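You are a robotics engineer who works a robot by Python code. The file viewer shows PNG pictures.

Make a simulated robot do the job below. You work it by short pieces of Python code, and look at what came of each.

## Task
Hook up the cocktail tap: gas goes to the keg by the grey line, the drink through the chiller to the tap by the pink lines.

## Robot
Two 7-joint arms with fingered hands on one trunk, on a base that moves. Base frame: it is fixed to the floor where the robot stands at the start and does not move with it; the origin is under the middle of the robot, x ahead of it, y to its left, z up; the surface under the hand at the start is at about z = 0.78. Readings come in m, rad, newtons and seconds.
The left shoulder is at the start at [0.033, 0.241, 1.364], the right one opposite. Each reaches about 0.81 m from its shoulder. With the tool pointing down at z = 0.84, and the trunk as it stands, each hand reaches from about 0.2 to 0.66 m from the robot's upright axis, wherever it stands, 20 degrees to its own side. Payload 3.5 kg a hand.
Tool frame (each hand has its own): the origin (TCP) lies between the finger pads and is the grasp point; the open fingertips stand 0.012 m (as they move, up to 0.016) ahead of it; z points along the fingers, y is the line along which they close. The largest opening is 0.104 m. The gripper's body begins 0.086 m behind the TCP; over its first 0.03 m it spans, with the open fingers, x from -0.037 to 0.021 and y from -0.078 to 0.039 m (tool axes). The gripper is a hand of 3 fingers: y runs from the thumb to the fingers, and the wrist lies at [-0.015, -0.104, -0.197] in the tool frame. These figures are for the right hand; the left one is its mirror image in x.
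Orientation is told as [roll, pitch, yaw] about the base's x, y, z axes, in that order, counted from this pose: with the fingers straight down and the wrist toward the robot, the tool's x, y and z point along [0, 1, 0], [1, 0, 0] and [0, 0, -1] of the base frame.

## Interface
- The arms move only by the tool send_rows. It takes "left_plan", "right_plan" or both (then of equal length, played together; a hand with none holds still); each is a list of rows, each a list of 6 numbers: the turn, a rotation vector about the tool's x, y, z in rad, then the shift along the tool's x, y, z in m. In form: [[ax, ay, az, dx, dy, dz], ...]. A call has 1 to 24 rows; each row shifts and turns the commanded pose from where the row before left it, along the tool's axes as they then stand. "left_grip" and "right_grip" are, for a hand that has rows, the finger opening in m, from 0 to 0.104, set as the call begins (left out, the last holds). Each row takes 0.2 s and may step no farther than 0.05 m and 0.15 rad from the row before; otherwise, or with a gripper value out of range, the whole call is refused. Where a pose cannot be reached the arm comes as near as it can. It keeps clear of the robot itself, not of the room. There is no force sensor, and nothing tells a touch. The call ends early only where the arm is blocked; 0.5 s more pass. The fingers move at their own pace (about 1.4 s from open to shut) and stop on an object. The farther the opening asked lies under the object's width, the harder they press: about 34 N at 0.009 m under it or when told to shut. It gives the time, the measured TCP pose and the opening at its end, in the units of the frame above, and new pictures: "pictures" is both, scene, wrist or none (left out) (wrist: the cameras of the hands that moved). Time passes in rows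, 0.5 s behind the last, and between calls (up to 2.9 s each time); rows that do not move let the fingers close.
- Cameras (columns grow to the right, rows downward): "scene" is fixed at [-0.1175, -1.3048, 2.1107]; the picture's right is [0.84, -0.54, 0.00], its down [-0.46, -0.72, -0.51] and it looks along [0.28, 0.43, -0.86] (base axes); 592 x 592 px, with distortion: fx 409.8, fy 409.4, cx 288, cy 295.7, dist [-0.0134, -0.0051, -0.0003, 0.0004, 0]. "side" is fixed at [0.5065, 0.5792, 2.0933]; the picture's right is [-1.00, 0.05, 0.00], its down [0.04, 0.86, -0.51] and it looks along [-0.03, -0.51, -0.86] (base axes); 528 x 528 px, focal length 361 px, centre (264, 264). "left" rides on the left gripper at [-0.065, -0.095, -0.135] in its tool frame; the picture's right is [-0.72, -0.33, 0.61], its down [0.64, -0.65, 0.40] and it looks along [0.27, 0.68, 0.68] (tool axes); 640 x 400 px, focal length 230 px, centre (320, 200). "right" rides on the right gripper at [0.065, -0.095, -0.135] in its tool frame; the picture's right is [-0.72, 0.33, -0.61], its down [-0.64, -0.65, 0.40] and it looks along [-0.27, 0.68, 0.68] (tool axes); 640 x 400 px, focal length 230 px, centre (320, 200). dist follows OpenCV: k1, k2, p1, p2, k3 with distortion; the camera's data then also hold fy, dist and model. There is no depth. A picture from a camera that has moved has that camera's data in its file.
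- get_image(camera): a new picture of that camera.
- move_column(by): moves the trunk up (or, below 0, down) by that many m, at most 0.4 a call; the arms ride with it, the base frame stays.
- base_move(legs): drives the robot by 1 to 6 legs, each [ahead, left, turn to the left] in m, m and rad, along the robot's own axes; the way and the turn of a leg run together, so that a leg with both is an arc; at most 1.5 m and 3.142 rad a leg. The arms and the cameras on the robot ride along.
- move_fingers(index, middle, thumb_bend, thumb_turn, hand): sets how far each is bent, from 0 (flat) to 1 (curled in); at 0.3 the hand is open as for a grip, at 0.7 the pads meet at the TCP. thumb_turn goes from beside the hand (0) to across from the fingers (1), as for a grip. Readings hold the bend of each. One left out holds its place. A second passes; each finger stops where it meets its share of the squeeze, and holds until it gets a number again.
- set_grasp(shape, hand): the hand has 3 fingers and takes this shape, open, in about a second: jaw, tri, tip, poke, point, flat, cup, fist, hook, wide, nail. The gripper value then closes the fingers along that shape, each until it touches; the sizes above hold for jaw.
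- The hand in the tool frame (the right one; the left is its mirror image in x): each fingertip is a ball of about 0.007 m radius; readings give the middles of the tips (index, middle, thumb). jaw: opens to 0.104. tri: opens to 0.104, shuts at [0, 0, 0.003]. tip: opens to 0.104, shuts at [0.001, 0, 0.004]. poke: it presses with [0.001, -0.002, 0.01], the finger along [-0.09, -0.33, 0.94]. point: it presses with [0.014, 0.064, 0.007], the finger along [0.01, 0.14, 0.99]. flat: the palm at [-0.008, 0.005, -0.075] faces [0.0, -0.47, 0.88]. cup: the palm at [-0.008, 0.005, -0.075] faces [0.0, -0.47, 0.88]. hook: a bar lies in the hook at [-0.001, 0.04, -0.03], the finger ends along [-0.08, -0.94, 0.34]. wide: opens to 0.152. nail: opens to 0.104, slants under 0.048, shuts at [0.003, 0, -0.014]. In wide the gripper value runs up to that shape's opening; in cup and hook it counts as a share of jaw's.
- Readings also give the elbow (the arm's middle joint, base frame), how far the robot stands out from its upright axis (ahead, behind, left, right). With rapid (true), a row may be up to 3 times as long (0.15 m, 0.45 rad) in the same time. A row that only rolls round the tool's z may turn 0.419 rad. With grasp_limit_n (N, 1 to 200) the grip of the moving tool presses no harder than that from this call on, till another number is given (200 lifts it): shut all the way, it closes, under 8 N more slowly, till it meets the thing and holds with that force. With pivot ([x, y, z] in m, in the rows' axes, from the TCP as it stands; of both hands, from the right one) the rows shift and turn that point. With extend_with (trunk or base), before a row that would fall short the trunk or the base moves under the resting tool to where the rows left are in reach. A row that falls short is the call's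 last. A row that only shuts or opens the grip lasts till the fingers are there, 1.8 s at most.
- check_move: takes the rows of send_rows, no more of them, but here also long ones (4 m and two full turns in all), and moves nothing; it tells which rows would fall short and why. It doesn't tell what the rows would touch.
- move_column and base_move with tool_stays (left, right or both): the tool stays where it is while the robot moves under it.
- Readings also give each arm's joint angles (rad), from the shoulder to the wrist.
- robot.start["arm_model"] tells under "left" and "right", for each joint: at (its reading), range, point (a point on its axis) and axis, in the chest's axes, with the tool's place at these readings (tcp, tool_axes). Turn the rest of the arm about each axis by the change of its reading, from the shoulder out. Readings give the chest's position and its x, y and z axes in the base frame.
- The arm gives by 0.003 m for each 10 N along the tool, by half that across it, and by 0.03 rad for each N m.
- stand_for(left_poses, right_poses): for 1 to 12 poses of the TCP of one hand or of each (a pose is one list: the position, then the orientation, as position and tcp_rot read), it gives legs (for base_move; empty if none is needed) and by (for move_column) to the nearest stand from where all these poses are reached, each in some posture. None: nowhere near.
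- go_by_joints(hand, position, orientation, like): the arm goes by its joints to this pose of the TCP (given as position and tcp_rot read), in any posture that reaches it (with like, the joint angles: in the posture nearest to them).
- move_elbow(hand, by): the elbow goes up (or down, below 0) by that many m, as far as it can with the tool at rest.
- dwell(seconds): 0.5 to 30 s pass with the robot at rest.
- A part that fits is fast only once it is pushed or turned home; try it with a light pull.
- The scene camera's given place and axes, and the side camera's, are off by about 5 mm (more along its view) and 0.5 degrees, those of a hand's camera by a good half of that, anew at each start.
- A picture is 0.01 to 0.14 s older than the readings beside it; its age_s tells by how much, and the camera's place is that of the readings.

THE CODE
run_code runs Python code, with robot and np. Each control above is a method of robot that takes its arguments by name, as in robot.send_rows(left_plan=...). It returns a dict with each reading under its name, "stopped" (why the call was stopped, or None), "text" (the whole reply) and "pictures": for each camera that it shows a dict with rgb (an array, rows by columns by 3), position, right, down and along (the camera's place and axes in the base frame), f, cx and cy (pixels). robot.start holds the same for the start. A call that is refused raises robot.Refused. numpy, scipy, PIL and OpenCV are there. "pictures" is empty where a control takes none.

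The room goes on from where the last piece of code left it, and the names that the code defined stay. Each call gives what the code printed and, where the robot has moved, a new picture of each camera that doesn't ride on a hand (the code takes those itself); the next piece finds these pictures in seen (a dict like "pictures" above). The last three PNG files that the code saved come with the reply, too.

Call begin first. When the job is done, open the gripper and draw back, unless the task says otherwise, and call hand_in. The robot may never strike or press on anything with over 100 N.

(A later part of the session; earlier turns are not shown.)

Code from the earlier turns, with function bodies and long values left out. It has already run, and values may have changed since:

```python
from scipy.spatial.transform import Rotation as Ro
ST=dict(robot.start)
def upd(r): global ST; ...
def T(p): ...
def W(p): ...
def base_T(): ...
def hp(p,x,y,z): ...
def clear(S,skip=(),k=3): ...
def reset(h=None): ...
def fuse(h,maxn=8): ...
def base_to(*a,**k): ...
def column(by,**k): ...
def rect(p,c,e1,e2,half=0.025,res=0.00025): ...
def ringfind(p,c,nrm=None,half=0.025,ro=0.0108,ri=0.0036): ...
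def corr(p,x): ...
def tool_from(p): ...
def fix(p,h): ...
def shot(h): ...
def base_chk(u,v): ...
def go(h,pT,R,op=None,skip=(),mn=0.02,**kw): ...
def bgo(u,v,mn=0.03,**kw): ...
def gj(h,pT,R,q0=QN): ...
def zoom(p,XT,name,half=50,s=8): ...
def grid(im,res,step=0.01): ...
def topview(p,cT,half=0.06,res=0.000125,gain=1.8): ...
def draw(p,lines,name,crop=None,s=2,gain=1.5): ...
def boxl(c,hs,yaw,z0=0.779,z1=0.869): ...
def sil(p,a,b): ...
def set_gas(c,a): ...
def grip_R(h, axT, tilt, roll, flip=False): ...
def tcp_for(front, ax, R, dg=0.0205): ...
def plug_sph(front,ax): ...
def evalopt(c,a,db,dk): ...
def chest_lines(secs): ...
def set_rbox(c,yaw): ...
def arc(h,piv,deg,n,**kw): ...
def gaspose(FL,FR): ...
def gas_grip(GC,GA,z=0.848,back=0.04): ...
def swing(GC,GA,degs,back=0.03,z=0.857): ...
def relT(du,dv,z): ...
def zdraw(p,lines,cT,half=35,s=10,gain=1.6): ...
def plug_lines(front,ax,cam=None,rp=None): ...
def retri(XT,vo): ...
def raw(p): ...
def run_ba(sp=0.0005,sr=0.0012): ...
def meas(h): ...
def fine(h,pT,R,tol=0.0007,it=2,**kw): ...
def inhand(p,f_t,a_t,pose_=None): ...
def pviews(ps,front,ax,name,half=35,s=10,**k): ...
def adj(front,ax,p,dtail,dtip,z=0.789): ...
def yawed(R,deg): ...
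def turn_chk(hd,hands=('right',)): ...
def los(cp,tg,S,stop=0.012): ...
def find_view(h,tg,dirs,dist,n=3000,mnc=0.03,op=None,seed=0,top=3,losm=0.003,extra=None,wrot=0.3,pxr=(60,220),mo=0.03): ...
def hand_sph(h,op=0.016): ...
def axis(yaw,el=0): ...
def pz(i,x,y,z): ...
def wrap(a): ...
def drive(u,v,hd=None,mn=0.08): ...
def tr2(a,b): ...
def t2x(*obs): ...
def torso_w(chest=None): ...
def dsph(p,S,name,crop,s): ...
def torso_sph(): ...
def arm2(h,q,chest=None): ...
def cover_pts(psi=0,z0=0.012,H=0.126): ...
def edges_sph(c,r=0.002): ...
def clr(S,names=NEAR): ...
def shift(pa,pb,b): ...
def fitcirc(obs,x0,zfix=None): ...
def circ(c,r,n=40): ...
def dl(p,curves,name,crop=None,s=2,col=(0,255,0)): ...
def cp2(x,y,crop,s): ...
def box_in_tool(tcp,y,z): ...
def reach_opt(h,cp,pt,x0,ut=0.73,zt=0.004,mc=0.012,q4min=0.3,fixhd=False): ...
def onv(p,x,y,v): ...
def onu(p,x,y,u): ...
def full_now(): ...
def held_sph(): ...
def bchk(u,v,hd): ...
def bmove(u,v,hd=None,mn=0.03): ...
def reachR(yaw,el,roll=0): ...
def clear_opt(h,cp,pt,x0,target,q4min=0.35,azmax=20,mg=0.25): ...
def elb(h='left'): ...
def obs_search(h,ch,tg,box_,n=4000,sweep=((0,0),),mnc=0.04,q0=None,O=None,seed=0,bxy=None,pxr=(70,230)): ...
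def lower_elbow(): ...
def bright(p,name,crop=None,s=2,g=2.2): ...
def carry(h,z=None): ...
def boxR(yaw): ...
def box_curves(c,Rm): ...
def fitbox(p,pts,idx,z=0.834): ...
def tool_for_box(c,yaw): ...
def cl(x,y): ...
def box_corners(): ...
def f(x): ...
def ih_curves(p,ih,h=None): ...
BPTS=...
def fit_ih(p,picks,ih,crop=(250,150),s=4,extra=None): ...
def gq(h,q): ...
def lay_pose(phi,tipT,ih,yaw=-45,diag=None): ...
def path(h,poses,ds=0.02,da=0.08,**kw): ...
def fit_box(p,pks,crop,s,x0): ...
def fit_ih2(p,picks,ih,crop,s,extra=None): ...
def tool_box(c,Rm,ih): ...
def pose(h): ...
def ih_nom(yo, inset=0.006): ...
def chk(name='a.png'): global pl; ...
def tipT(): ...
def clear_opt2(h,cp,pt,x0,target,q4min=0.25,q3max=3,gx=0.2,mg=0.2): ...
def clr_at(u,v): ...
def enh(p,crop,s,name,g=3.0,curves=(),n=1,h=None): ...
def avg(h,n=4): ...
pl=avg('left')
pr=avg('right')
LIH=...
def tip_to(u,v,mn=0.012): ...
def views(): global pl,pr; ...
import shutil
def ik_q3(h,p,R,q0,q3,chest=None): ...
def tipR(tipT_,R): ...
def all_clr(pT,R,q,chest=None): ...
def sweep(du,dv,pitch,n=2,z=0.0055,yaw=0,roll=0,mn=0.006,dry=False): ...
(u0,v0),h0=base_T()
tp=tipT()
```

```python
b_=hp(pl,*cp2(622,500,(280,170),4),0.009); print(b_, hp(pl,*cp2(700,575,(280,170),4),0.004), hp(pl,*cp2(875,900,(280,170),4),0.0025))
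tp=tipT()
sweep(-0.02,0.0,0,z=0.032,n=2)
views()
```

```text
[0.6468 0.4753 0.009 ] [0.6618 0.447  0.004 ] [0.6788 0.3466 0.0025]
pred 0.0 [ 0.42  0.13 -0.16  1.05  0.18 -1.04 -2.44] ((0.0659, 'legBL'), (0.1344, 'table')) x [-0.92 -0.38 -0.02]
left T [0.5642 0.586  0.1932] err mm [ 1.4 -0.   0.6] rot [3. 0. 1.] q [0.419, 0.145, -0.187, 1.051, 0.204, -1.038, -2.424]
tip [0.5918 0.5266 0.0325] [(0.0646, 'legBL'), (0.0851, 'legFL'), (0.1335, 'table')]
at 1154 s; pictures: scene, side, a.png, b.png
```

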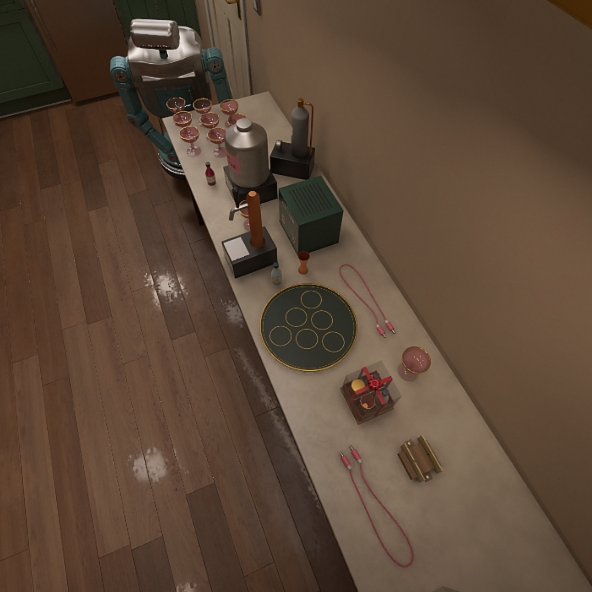

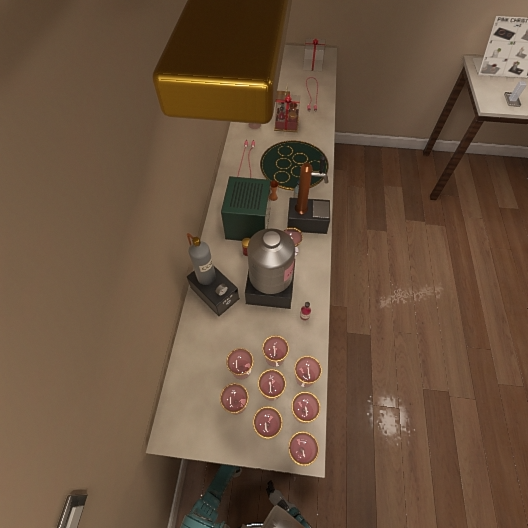

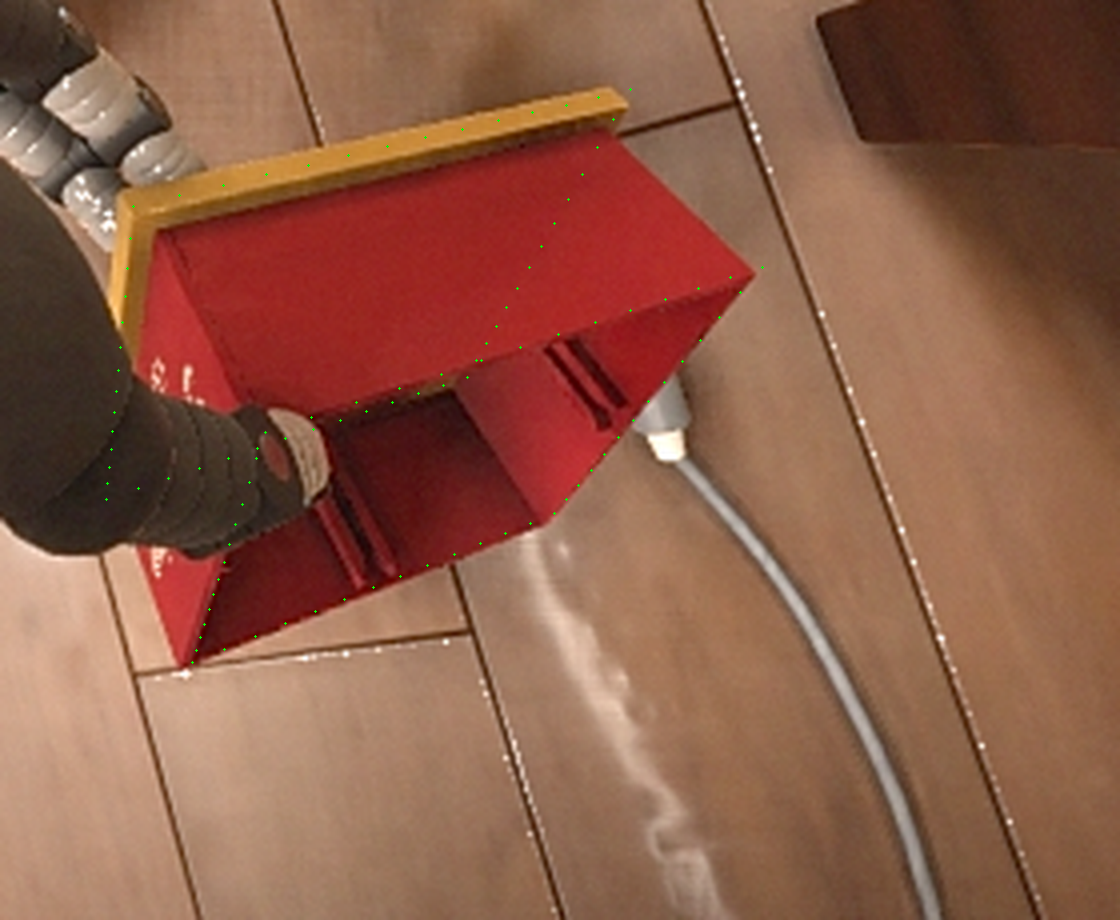

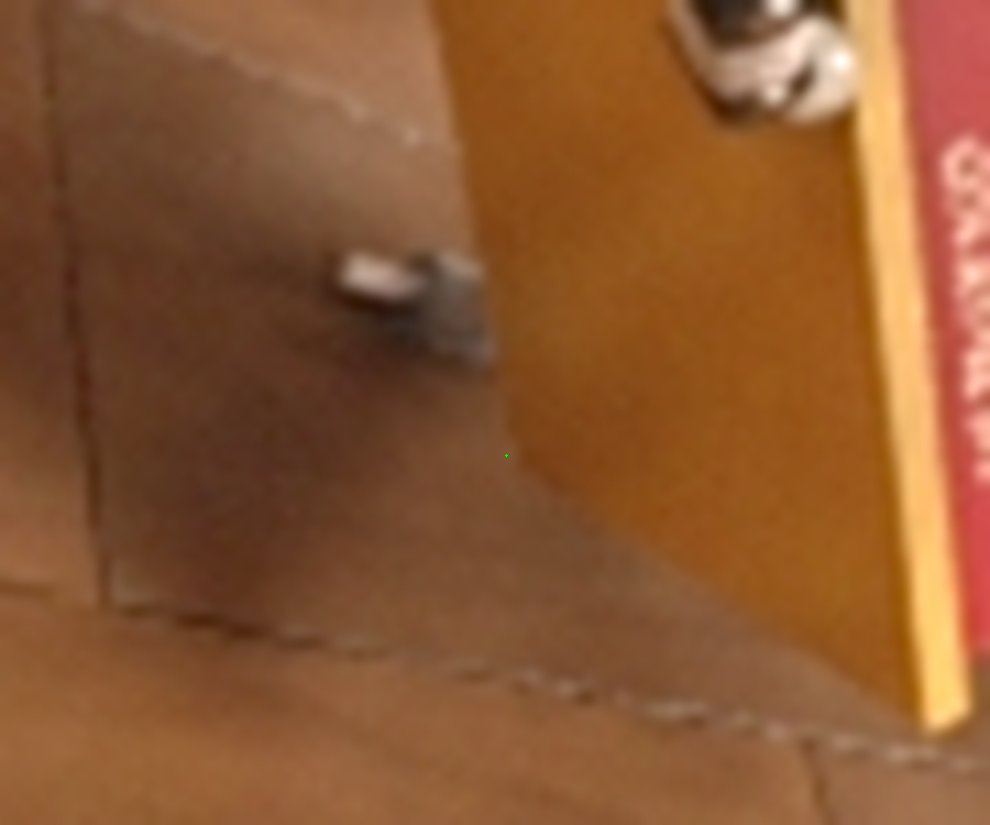

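```python
LIH=fit_ih2(pl,dict(rA=(756,273),rF=(545,522),rB=(182,668),pA0=(611,87),pN0=(121,191),wN=(157,231),wA=(605,129)),LIH,(280,170),4)
tipL=LIH[0]+LIH[1]@BPTS['pF0']
b_=hp(pl,*cp2(672,458,(280,170),4),0.009); print(b_,hp(pl,*cp2(662,420,(280,170),4),0.009))
tp=tipT(); tg=b_+np.array([0.003,-0.010,0])
sweep(0.03,-0.03,0,z=0.03,roll=-2,n=2)
tip_to(tg[0],tg[1])
tp=tipT(); sweep(tg[0]-tp[0],tg[1]-tp[1],0,z=0.006,n=3)
views()
(u0,v0),h0=base_T()
for dv in (0.02,0.04,0.06,0.09,0.12,0.16):
    print(dv,[clr_at(u0+du,v0+dv)[0][0] for du in (0,-0.01,-0.02,-0.03)])
```

```text
res [ 0.1  1.3  0.3 -0.1  0.2  0.2  0.3 -0.1  0.2  0.4  0.1 -0.8 -1.3 -1. ] drot deg [0.1 0.8 0.1] tip [0.0033 0.0296 0.1702] reach 0.3914
rN [-0.0003 -0.0304 -0.0004]
pN0 [ 0.0002  0.0238 -0.0107]
[0.6476 0.4743 0.009 ] [0.6485 0.4871 0.009 ]
pred 0.0 [ 0.54  0.22 -0.31  0.9   0.3  -0.99 -2.39] ((0.0443, 'legBL'), (0.106, 'legBL')) x [-0.92 -0.38 -0.06]
left T [0.589  0.5536 0.189 ] err mm [ 0.6 -2.2  0.1] rot [ 1.  3. -2.] q [0.543, 0.227, -0.311, 0.899, 0.309, -0.991, -2.393]
tip [0.6196 0.4931 0.0301] [(0.0445, 'legBL'), (0.0852, 'legFL'), (0.1171, 'table')]
bchk [(0.0222, 'legBL'), (0.0802, 'legFL'), (0.0884, 'table')]
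base [0.4158 1.02  ] -104.0
tip [0.6515 0.4647 0.0303] [(0.0212, 'legBL'), (0.0811, 'legFL'), (0.0879, 'table')]
pred 0.0 [ 0.67  0.23 -0.49  0.63  0.44 -0.82 -2.38] ((0.0222, 'legBL'), (0.0624, 'legBL')) x [-0.92 -0.38 -0.05]
left T [0.6211 0.5241 0.1651] err mm [ 1.2 -0.4  0.1] rot [0. 0. 0.] q [0.646, 0.18, -0.319, 0.639, 0.326, -0.848, -2.452]
tip [0.652  0.4637 0.0061] [(0.0213, 'legBL'), (0.0719, 'apron'), (0.0736, 'table')]
0.02 [0.0149, 0.0244, 0.0341, 0.0439]
0.04 [0.0111, 0.0211, 0.0305, 0.0401]
0.06 [0.0068, 0.0166, 0.0266, 0.0366]
0.09 [0.0065, 0.0165, 0.0265, 0.0365]
0.12 [0.0092, 0.0179, 0.0275, 0.0372]
0.16 [0.0355, 0.0424, 0.0502, 0.0587]
at 1158 s; pictures: scene, side, a.png, b.png
```

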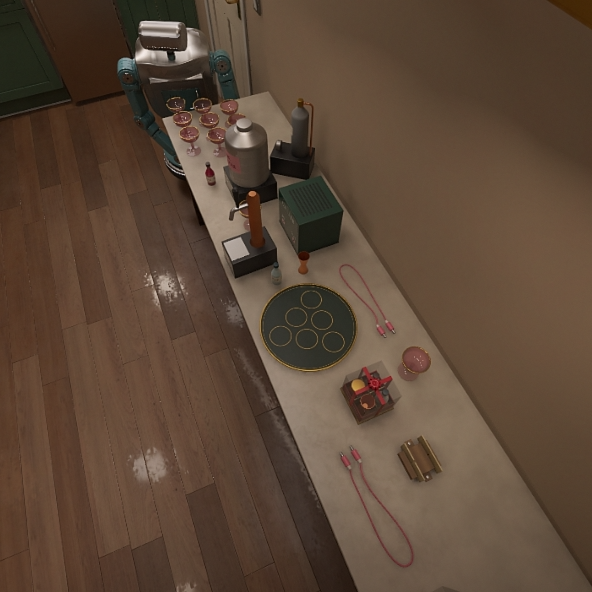

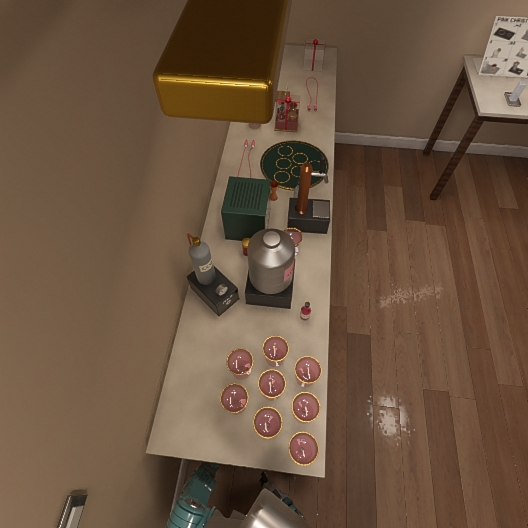

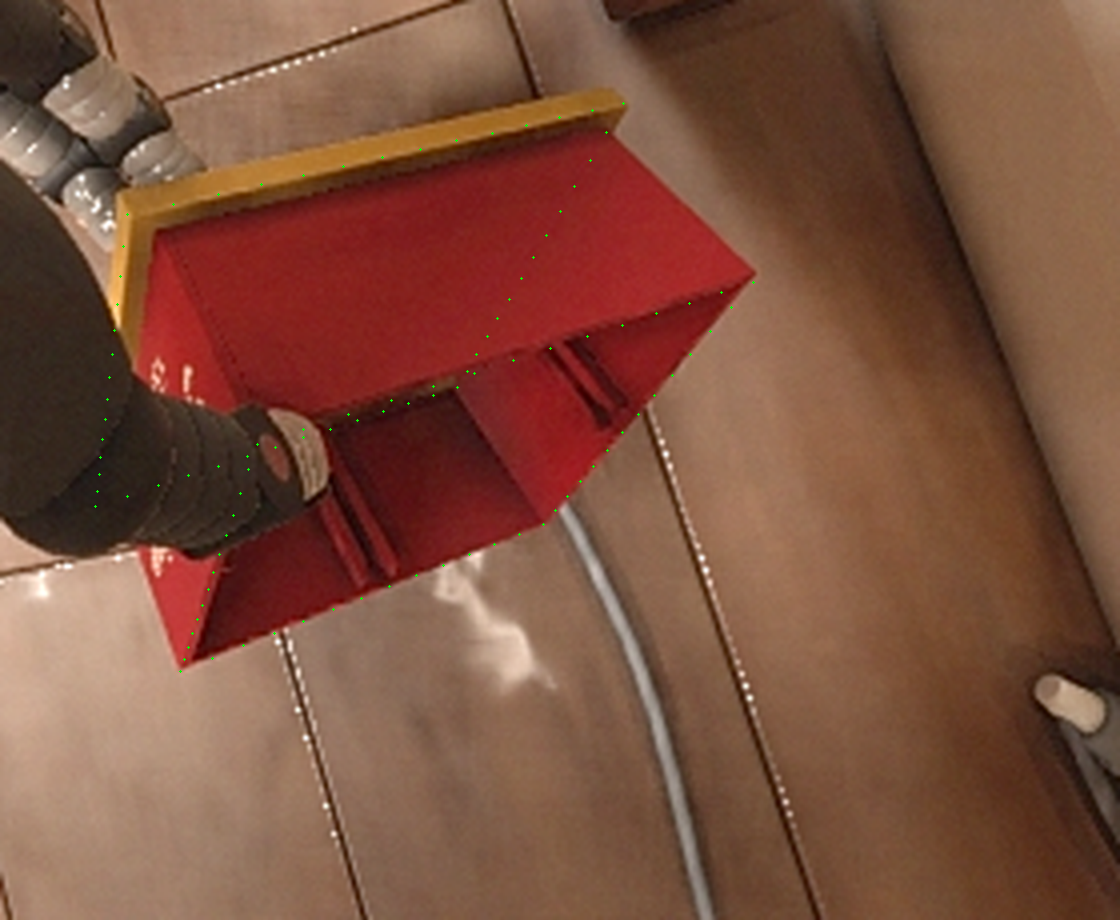

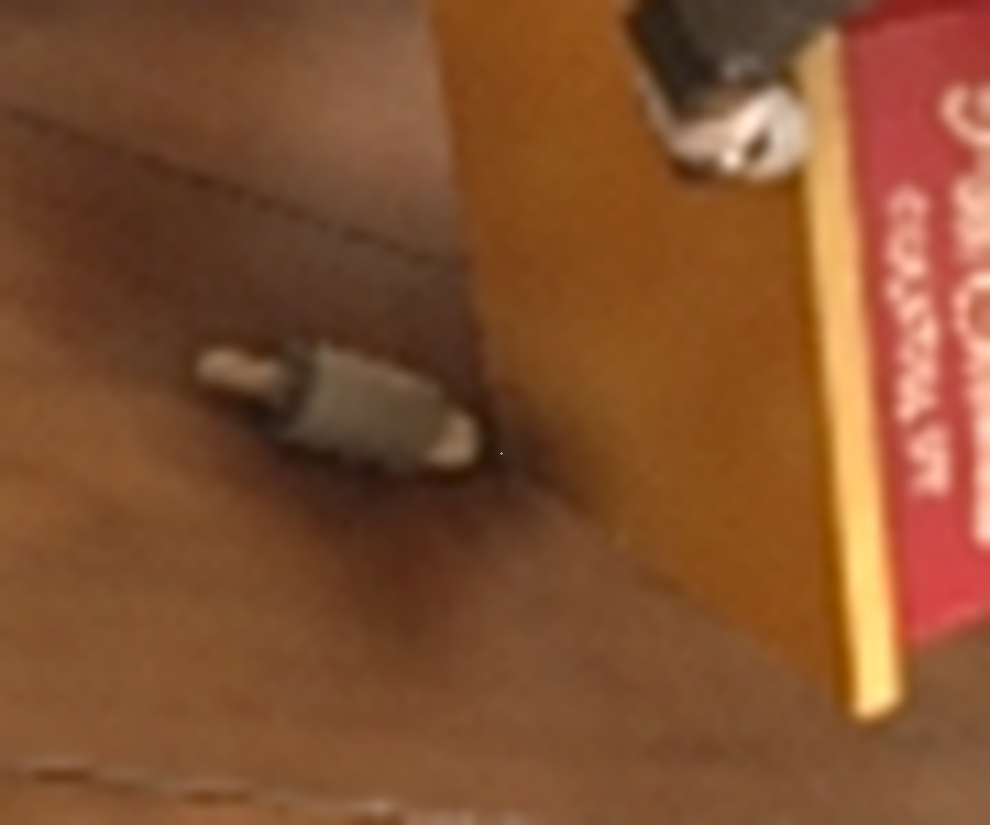

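```python
tp=tipT(); tip_to(tp[0]-0.013,tp[1]+0.05,mn=0.012)
views(); shutil.copy('b.png','c.png')
tp=tipT(); tip_to(tp[0]-0.014,tp[1]+0.07,mn=0.012)
views()
```

```text
bchk [(0.019, 'legBL'), (0.0719, 'apron'), (0.0736, 'table')]
base [0.4015 1.0673] -103.9
tip [0.6375 0.514  0.0062] [(0.0233, 'legBL'), (0.112, 'wall'), (0.1121, 'apron')]
bchk [(0.0229, 'legBL'), (0.112, 'wall'), (0.1121, 'apron')]
base [0.3866 1.1428] -103.8
tip [0.6231 0.5844 0.0068] [(0.0363, 'legBL'), (0.1264, 'wall'), (0.1598, 'legFL')]
at 1162 s; pictures: scene, side, c.png, a.png, b.png
```

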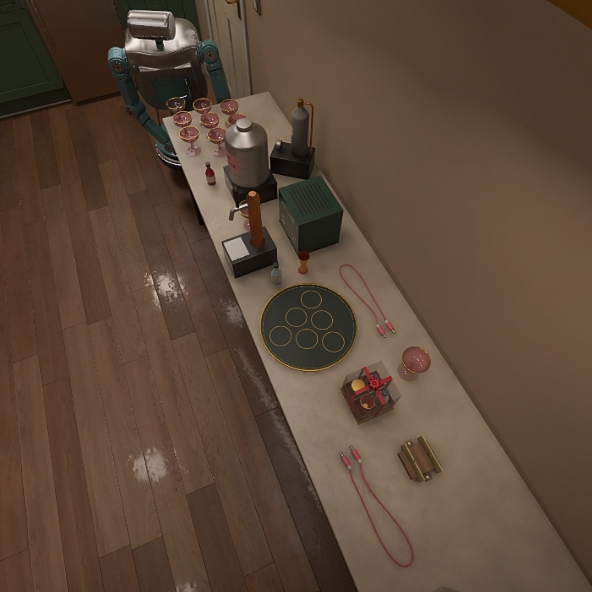

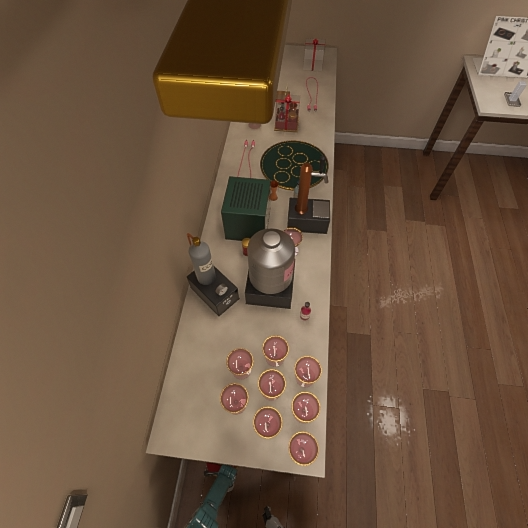

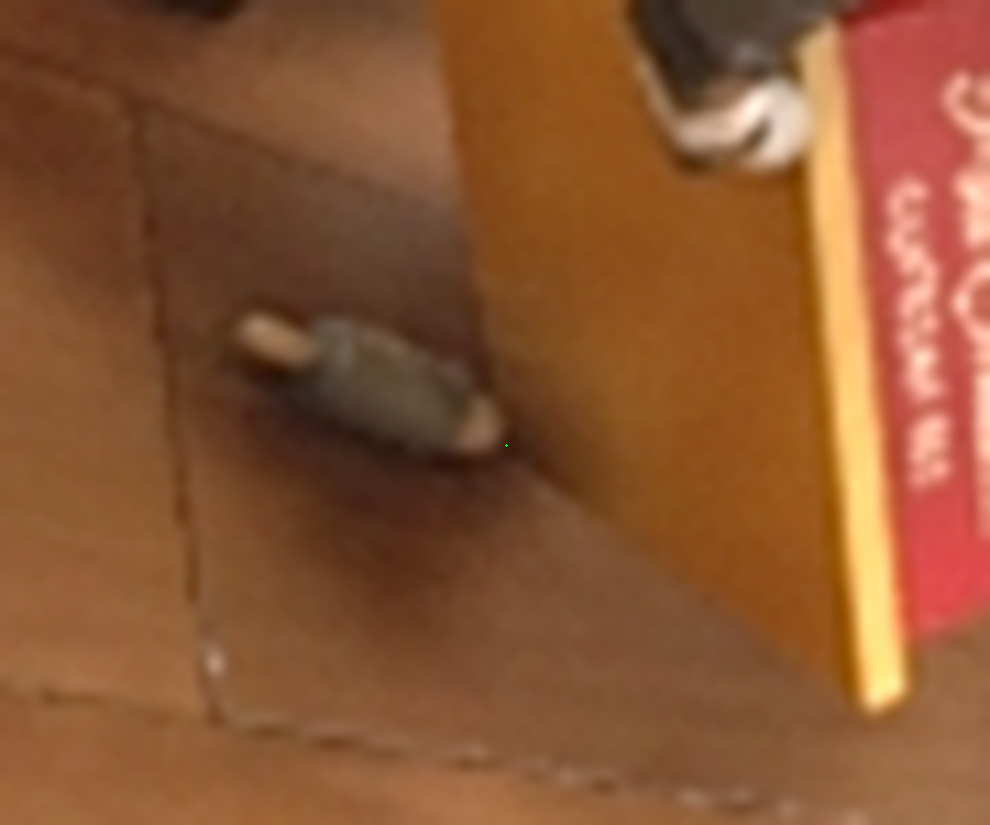

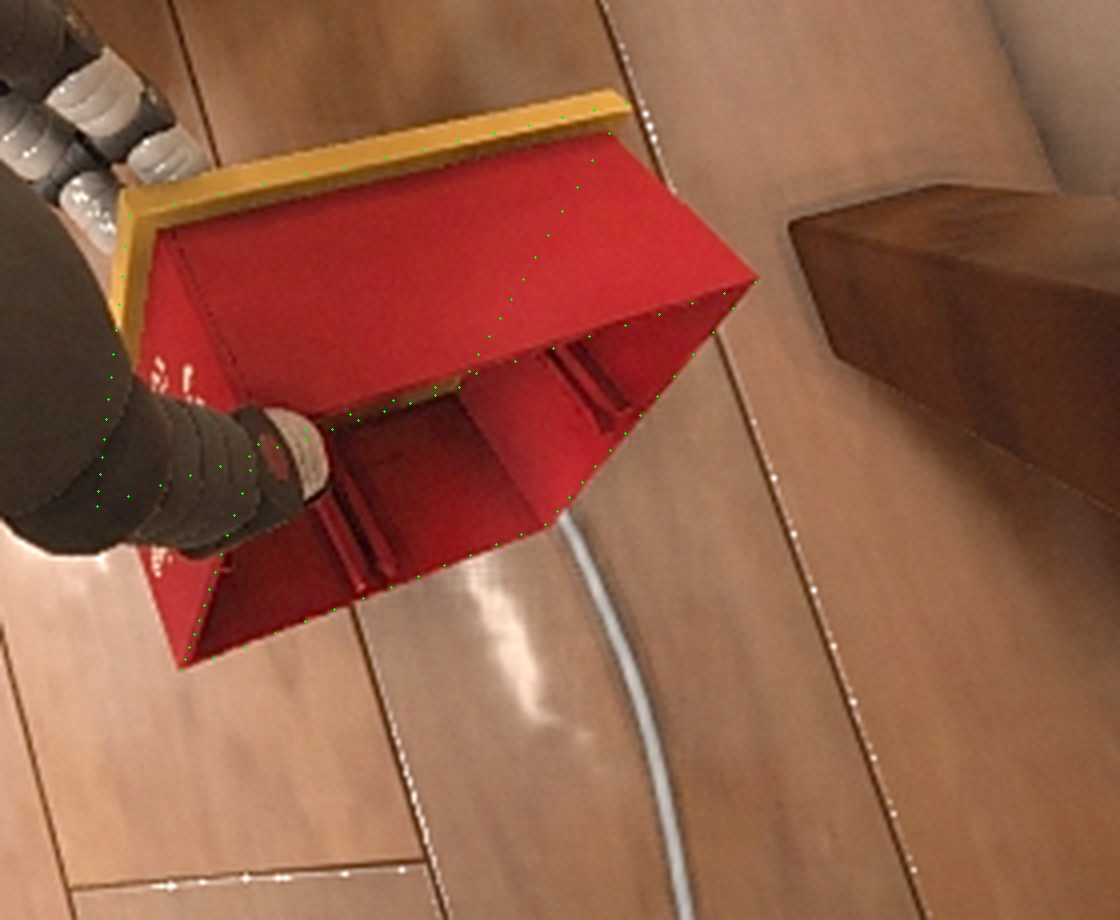

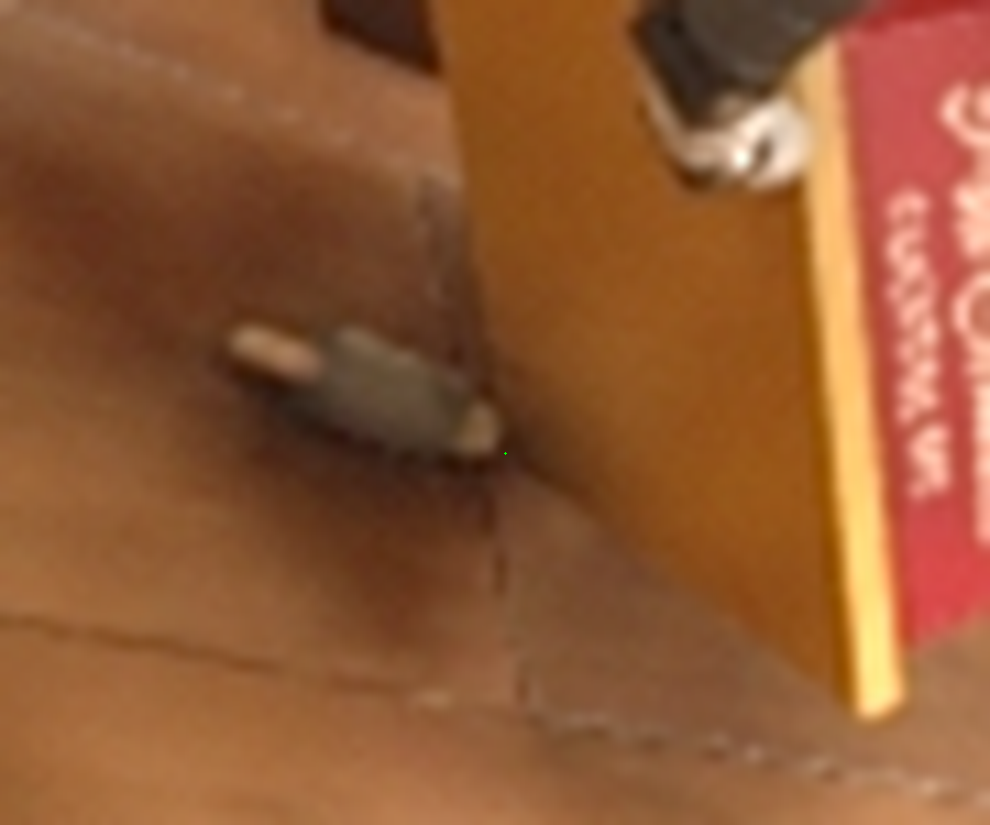

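```python
for i in range(2):
    tp=tipT(); tip_to(tp[0]-0.02,tp[1]+0.09,mn=0.02)
views(); shutil.copy('b.png','c.png')
for i in range(2):
    tp=tipT(); tip_to(tp[0]-0.02,tp[1]+0.09,mn=0.02)
views()
```

```text
bchk [(0.0363, 'legBL'), (0.1264, 'wall'), (0.1598, 'legFL')]
base [0.3688 1.2305] -104.0
tip [0.6026 0.6709 0.0063] [(0.1031, 'legBL'), (0.1468, 'wall'), (0.1655, 'dframe')]
bchk [(0.1031, 'legBL'), (0.1468, 'wall'), (0.1655, 'dframe')]
base [0.3461 1.3137] -104.0
tip [0.5819 0.7606 0.0069] [(0.1676, 'wall'), (0.176, 'legBL'), (0.1762, 'dhandle')]
bchk [(0.1676, 'wall'), (0.176, 'legBL'), (0.1762, 'dhandle')]
base [0.3261 1.4045] -103.8
tip [0.5622 0.85   0.0073] [(0.1829, 'dframe'), (0.1873, 'wall'), (0.1941, 'dhandle')]
bchk [(0.1827, 'dframe'), (0.1873, 'wall'), (0.1941, 'dhandle')]
base [0.306 1.495] -103.9
tip [0.542  0.938  0.0062] [(0.1876, 'dframe'), (0.2074, 'wall'), (0.2124, 'dhandle')]
at 1170 s; pictures: scene, side, c.png, a.png, b.png
```

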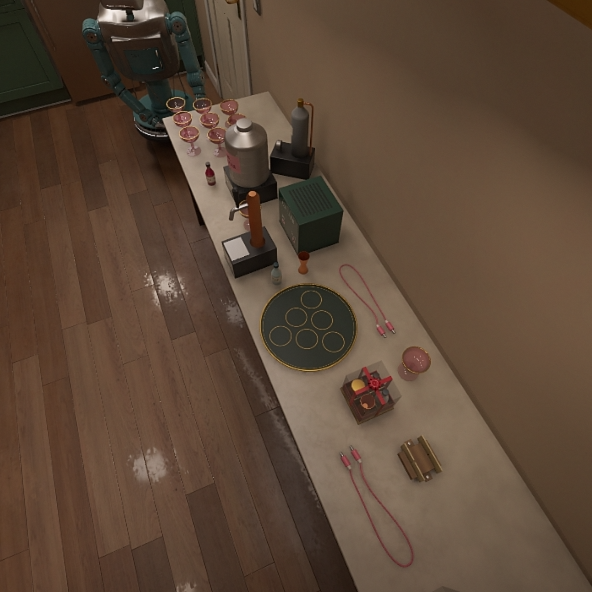

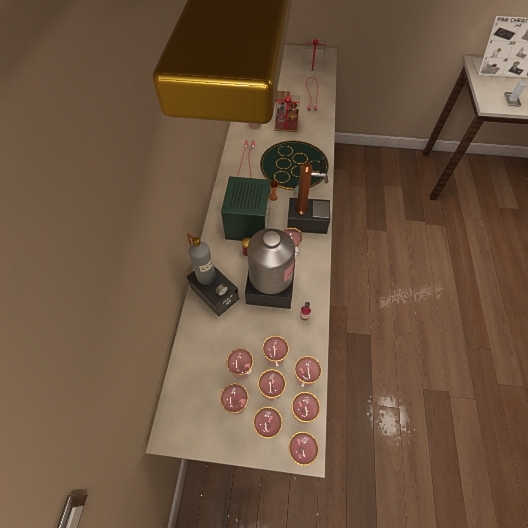

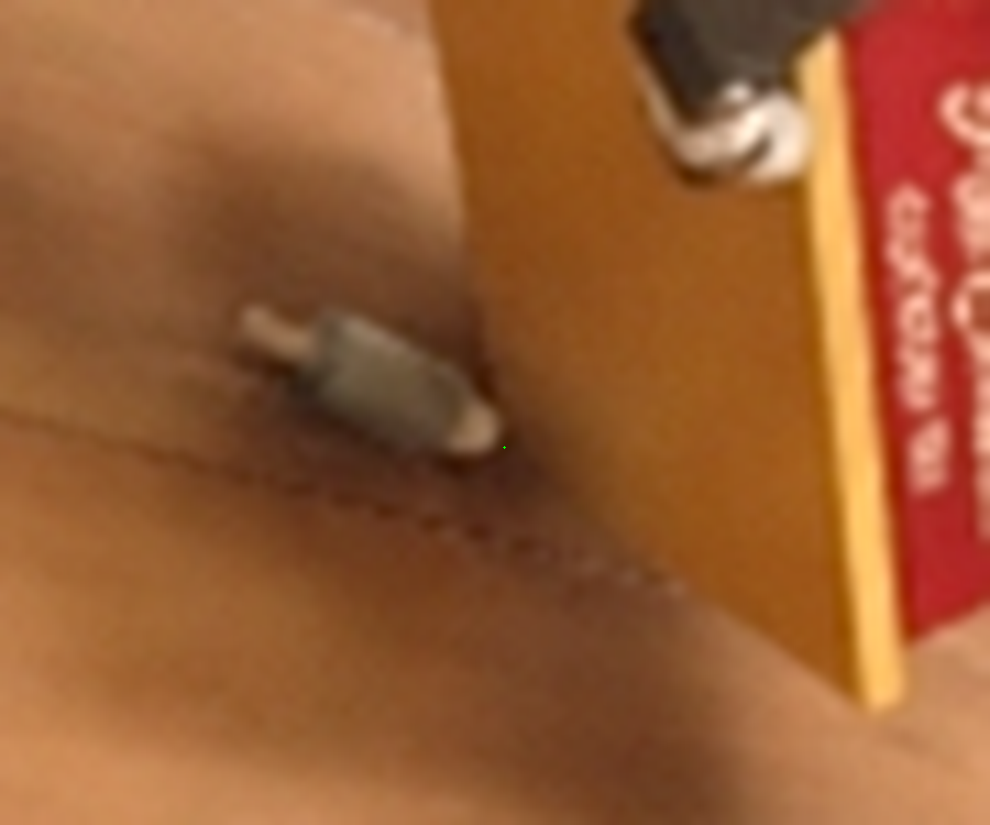

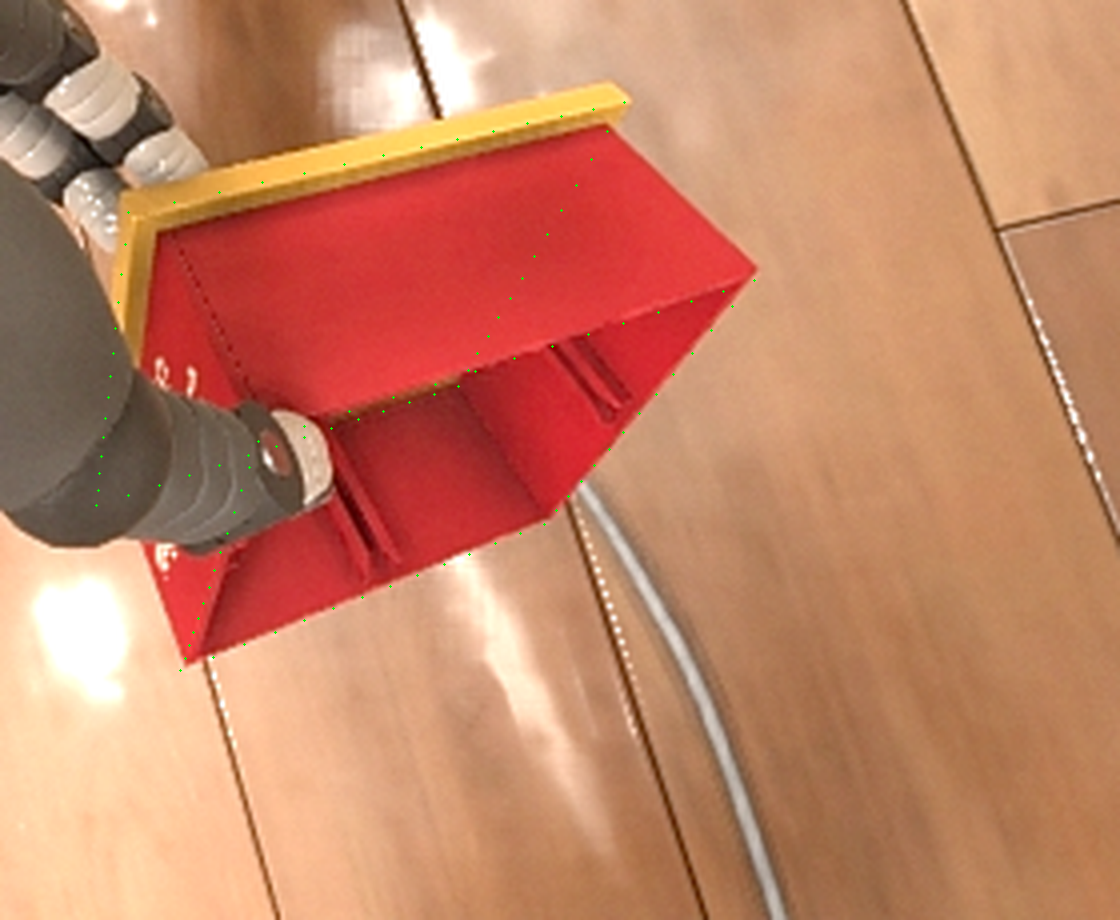

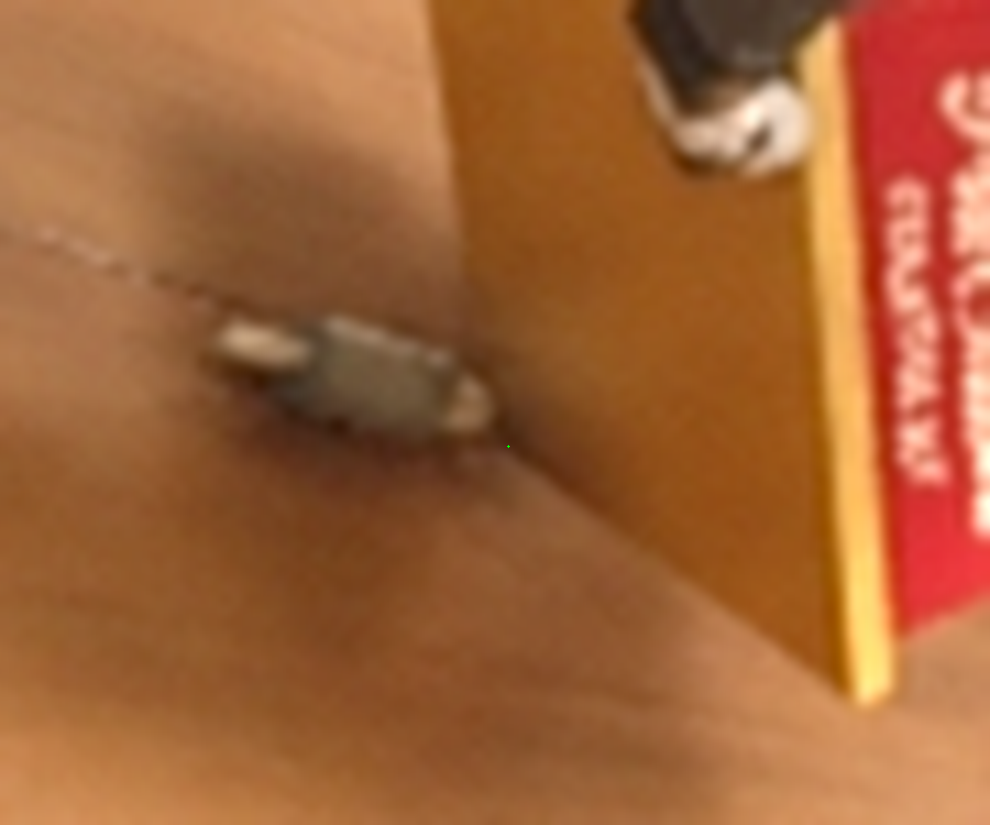

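```python
tp=tipT(); tip_to(tp[0]+0.0,tp[1]+0.03,mn=0.02)
tp=tipT(); tip_to(tp[0]-0.012,tp[1]+0.08,mn=0.02)
views(); enh(pl,(280,150,640,400),3,'a.png',2.0)
enh(pr,(0,0,640,400),2,'c.png',2.0)
```

```text
bchk [(0.1874, 'dframe'), (0.2074, 'wall'), (0.2124, 'dhandle')]
base [0.3063 1.5257] -104.2
tip [0.5421 0.9676 0.006 ] [(0.1873, 'dframe'), (0.2073, 'wall'), (0.2145, 'dhandle')]
bchk [(0.1873, 'dframe'), (0.2073, 'wall'), (0.2145, 'dhandle')]
base [0.2933 1.6052] -104.0
tip [0.5306 1.0507 0.0056] [(0.2038, 'dframe'), (0.2188, 'wall'), (0.2442, 'dhandle')]
at 1174 s; pictures: scene, side, b.png, a.png, c.png
```

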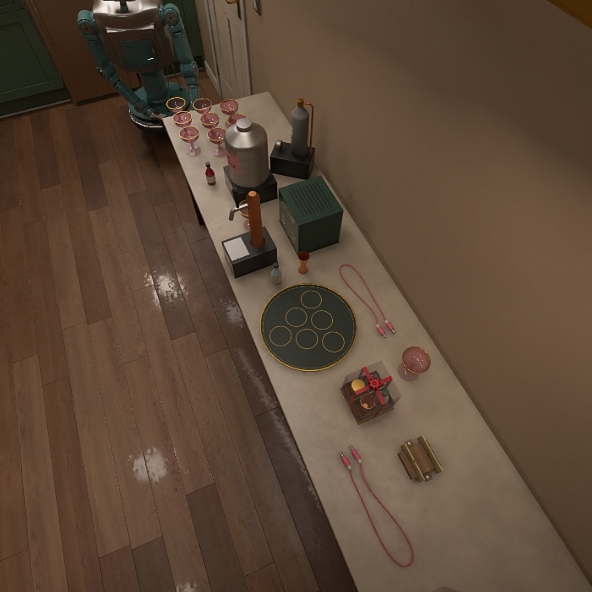

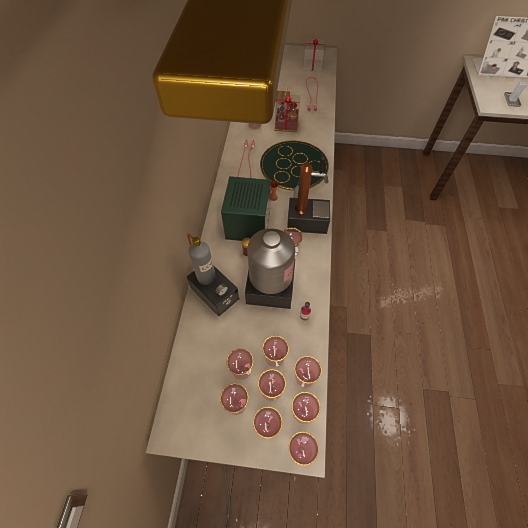

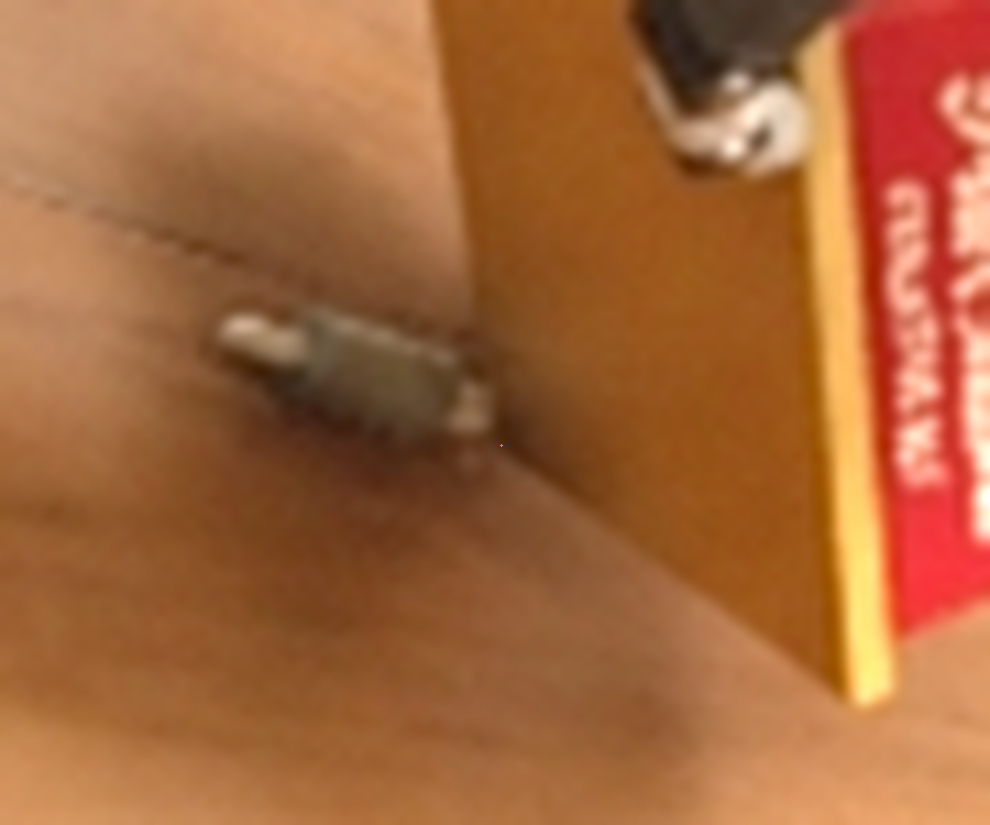

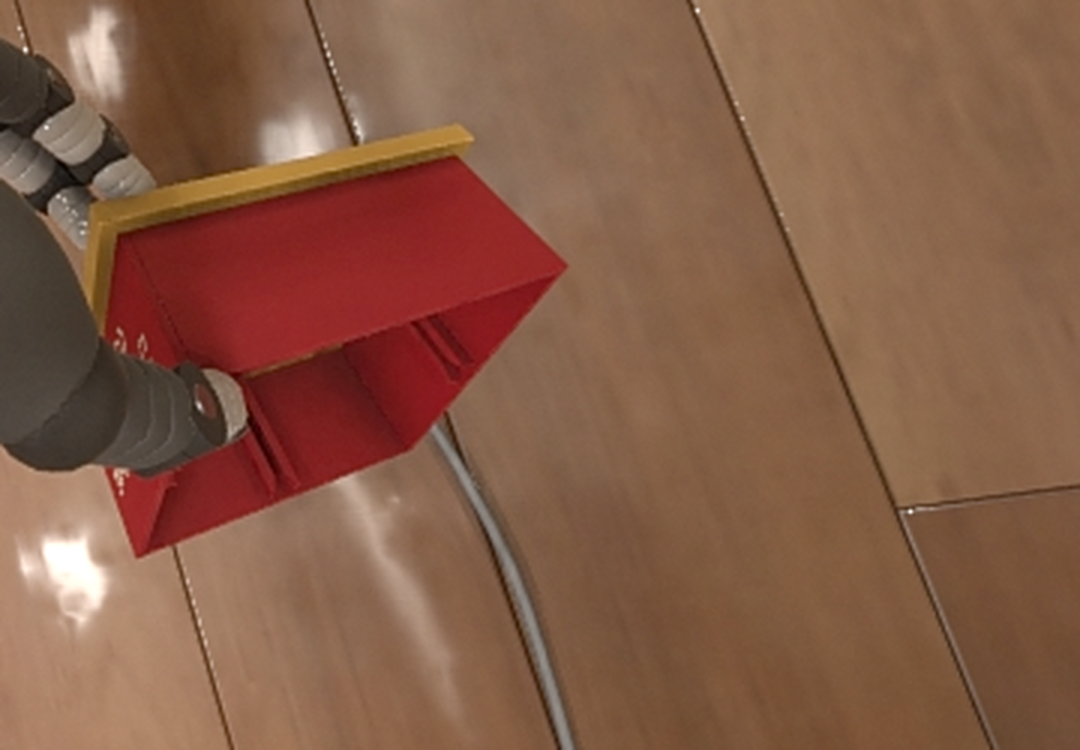

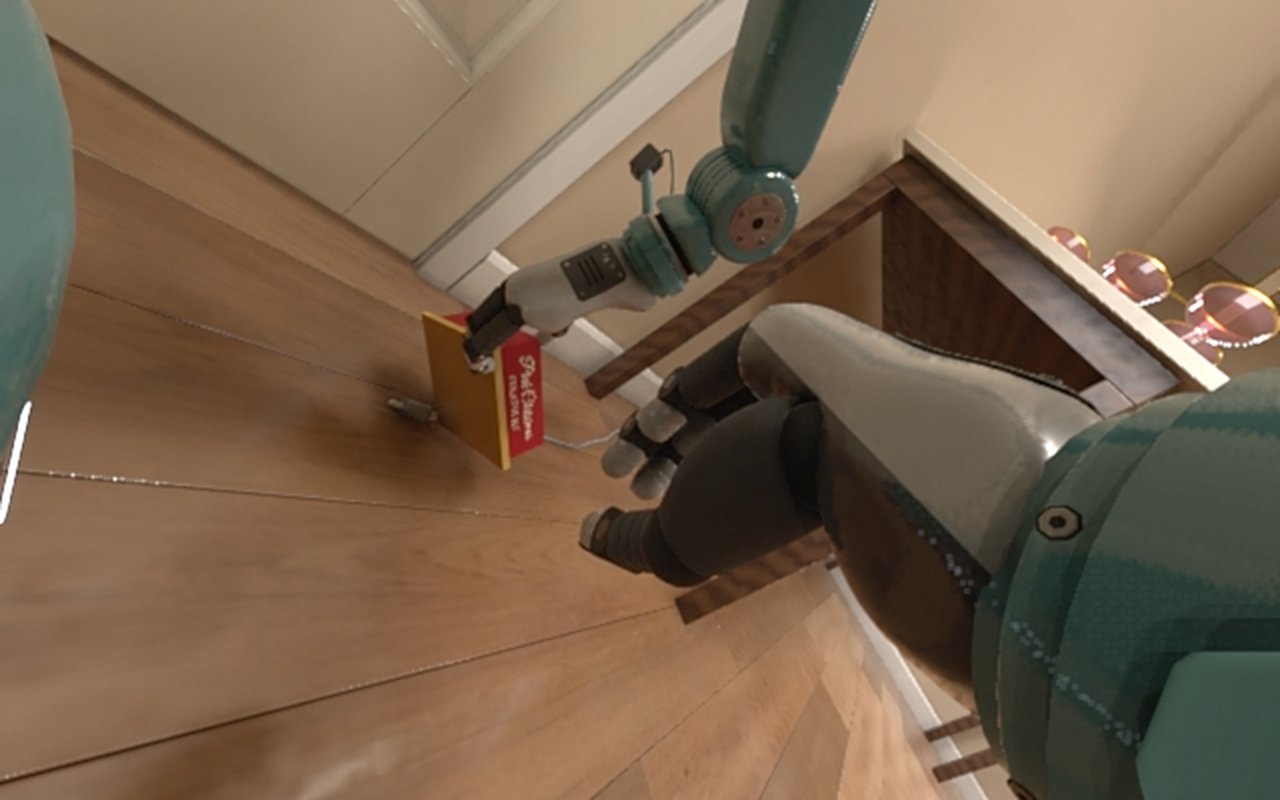

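```python
for i in range(3):
    tp=tipT(); tip_to(tp[0]-0.014,tp[1]+0.09,mn=0.02)
views(); enh(pl,(280,150,640,400),3,'a.png',2.0)
enh(pr,(0,0,640,400),2,'c.png',2.0); print(ST['stands out'])
```

```text
bchk [(0.2038, 'dframe'), (0.2188, 'wall'), (0.2442, 'dhandle')]
base [0.284  1.6949] -103.8
tip [0.5188 1.1402 0.0072] [(0.2307, 'wall'), (0.2498, 'dframe'), (0.2995, 'dhandle')]
bchk [(0.2217, 'cab'), (0.2307, 'wall'), (0.2498, 'dframe')]
base [0.2699 1.7849] -104.0
tip [0.5069 1.2295 0.0052] [(0.2426, 'wall'), (0.314, 'dframe'), (0.3174, 'cab')]
bchk [(0.1318, 'cab'), (0.2426, 'wall'), (0.314, 'dframe')]
base [0.2568 1.8795] -103.5
tip [0.4943 1.3208 0.0058] [(0.2273, 'cab'), (0.2552, 'wall'), (0.3816, 'dframe')]
[0.476, 0.24, 0.389, 0.322]
at 1180 s; pictures: scene, side, b.png, a.png, c.png
```

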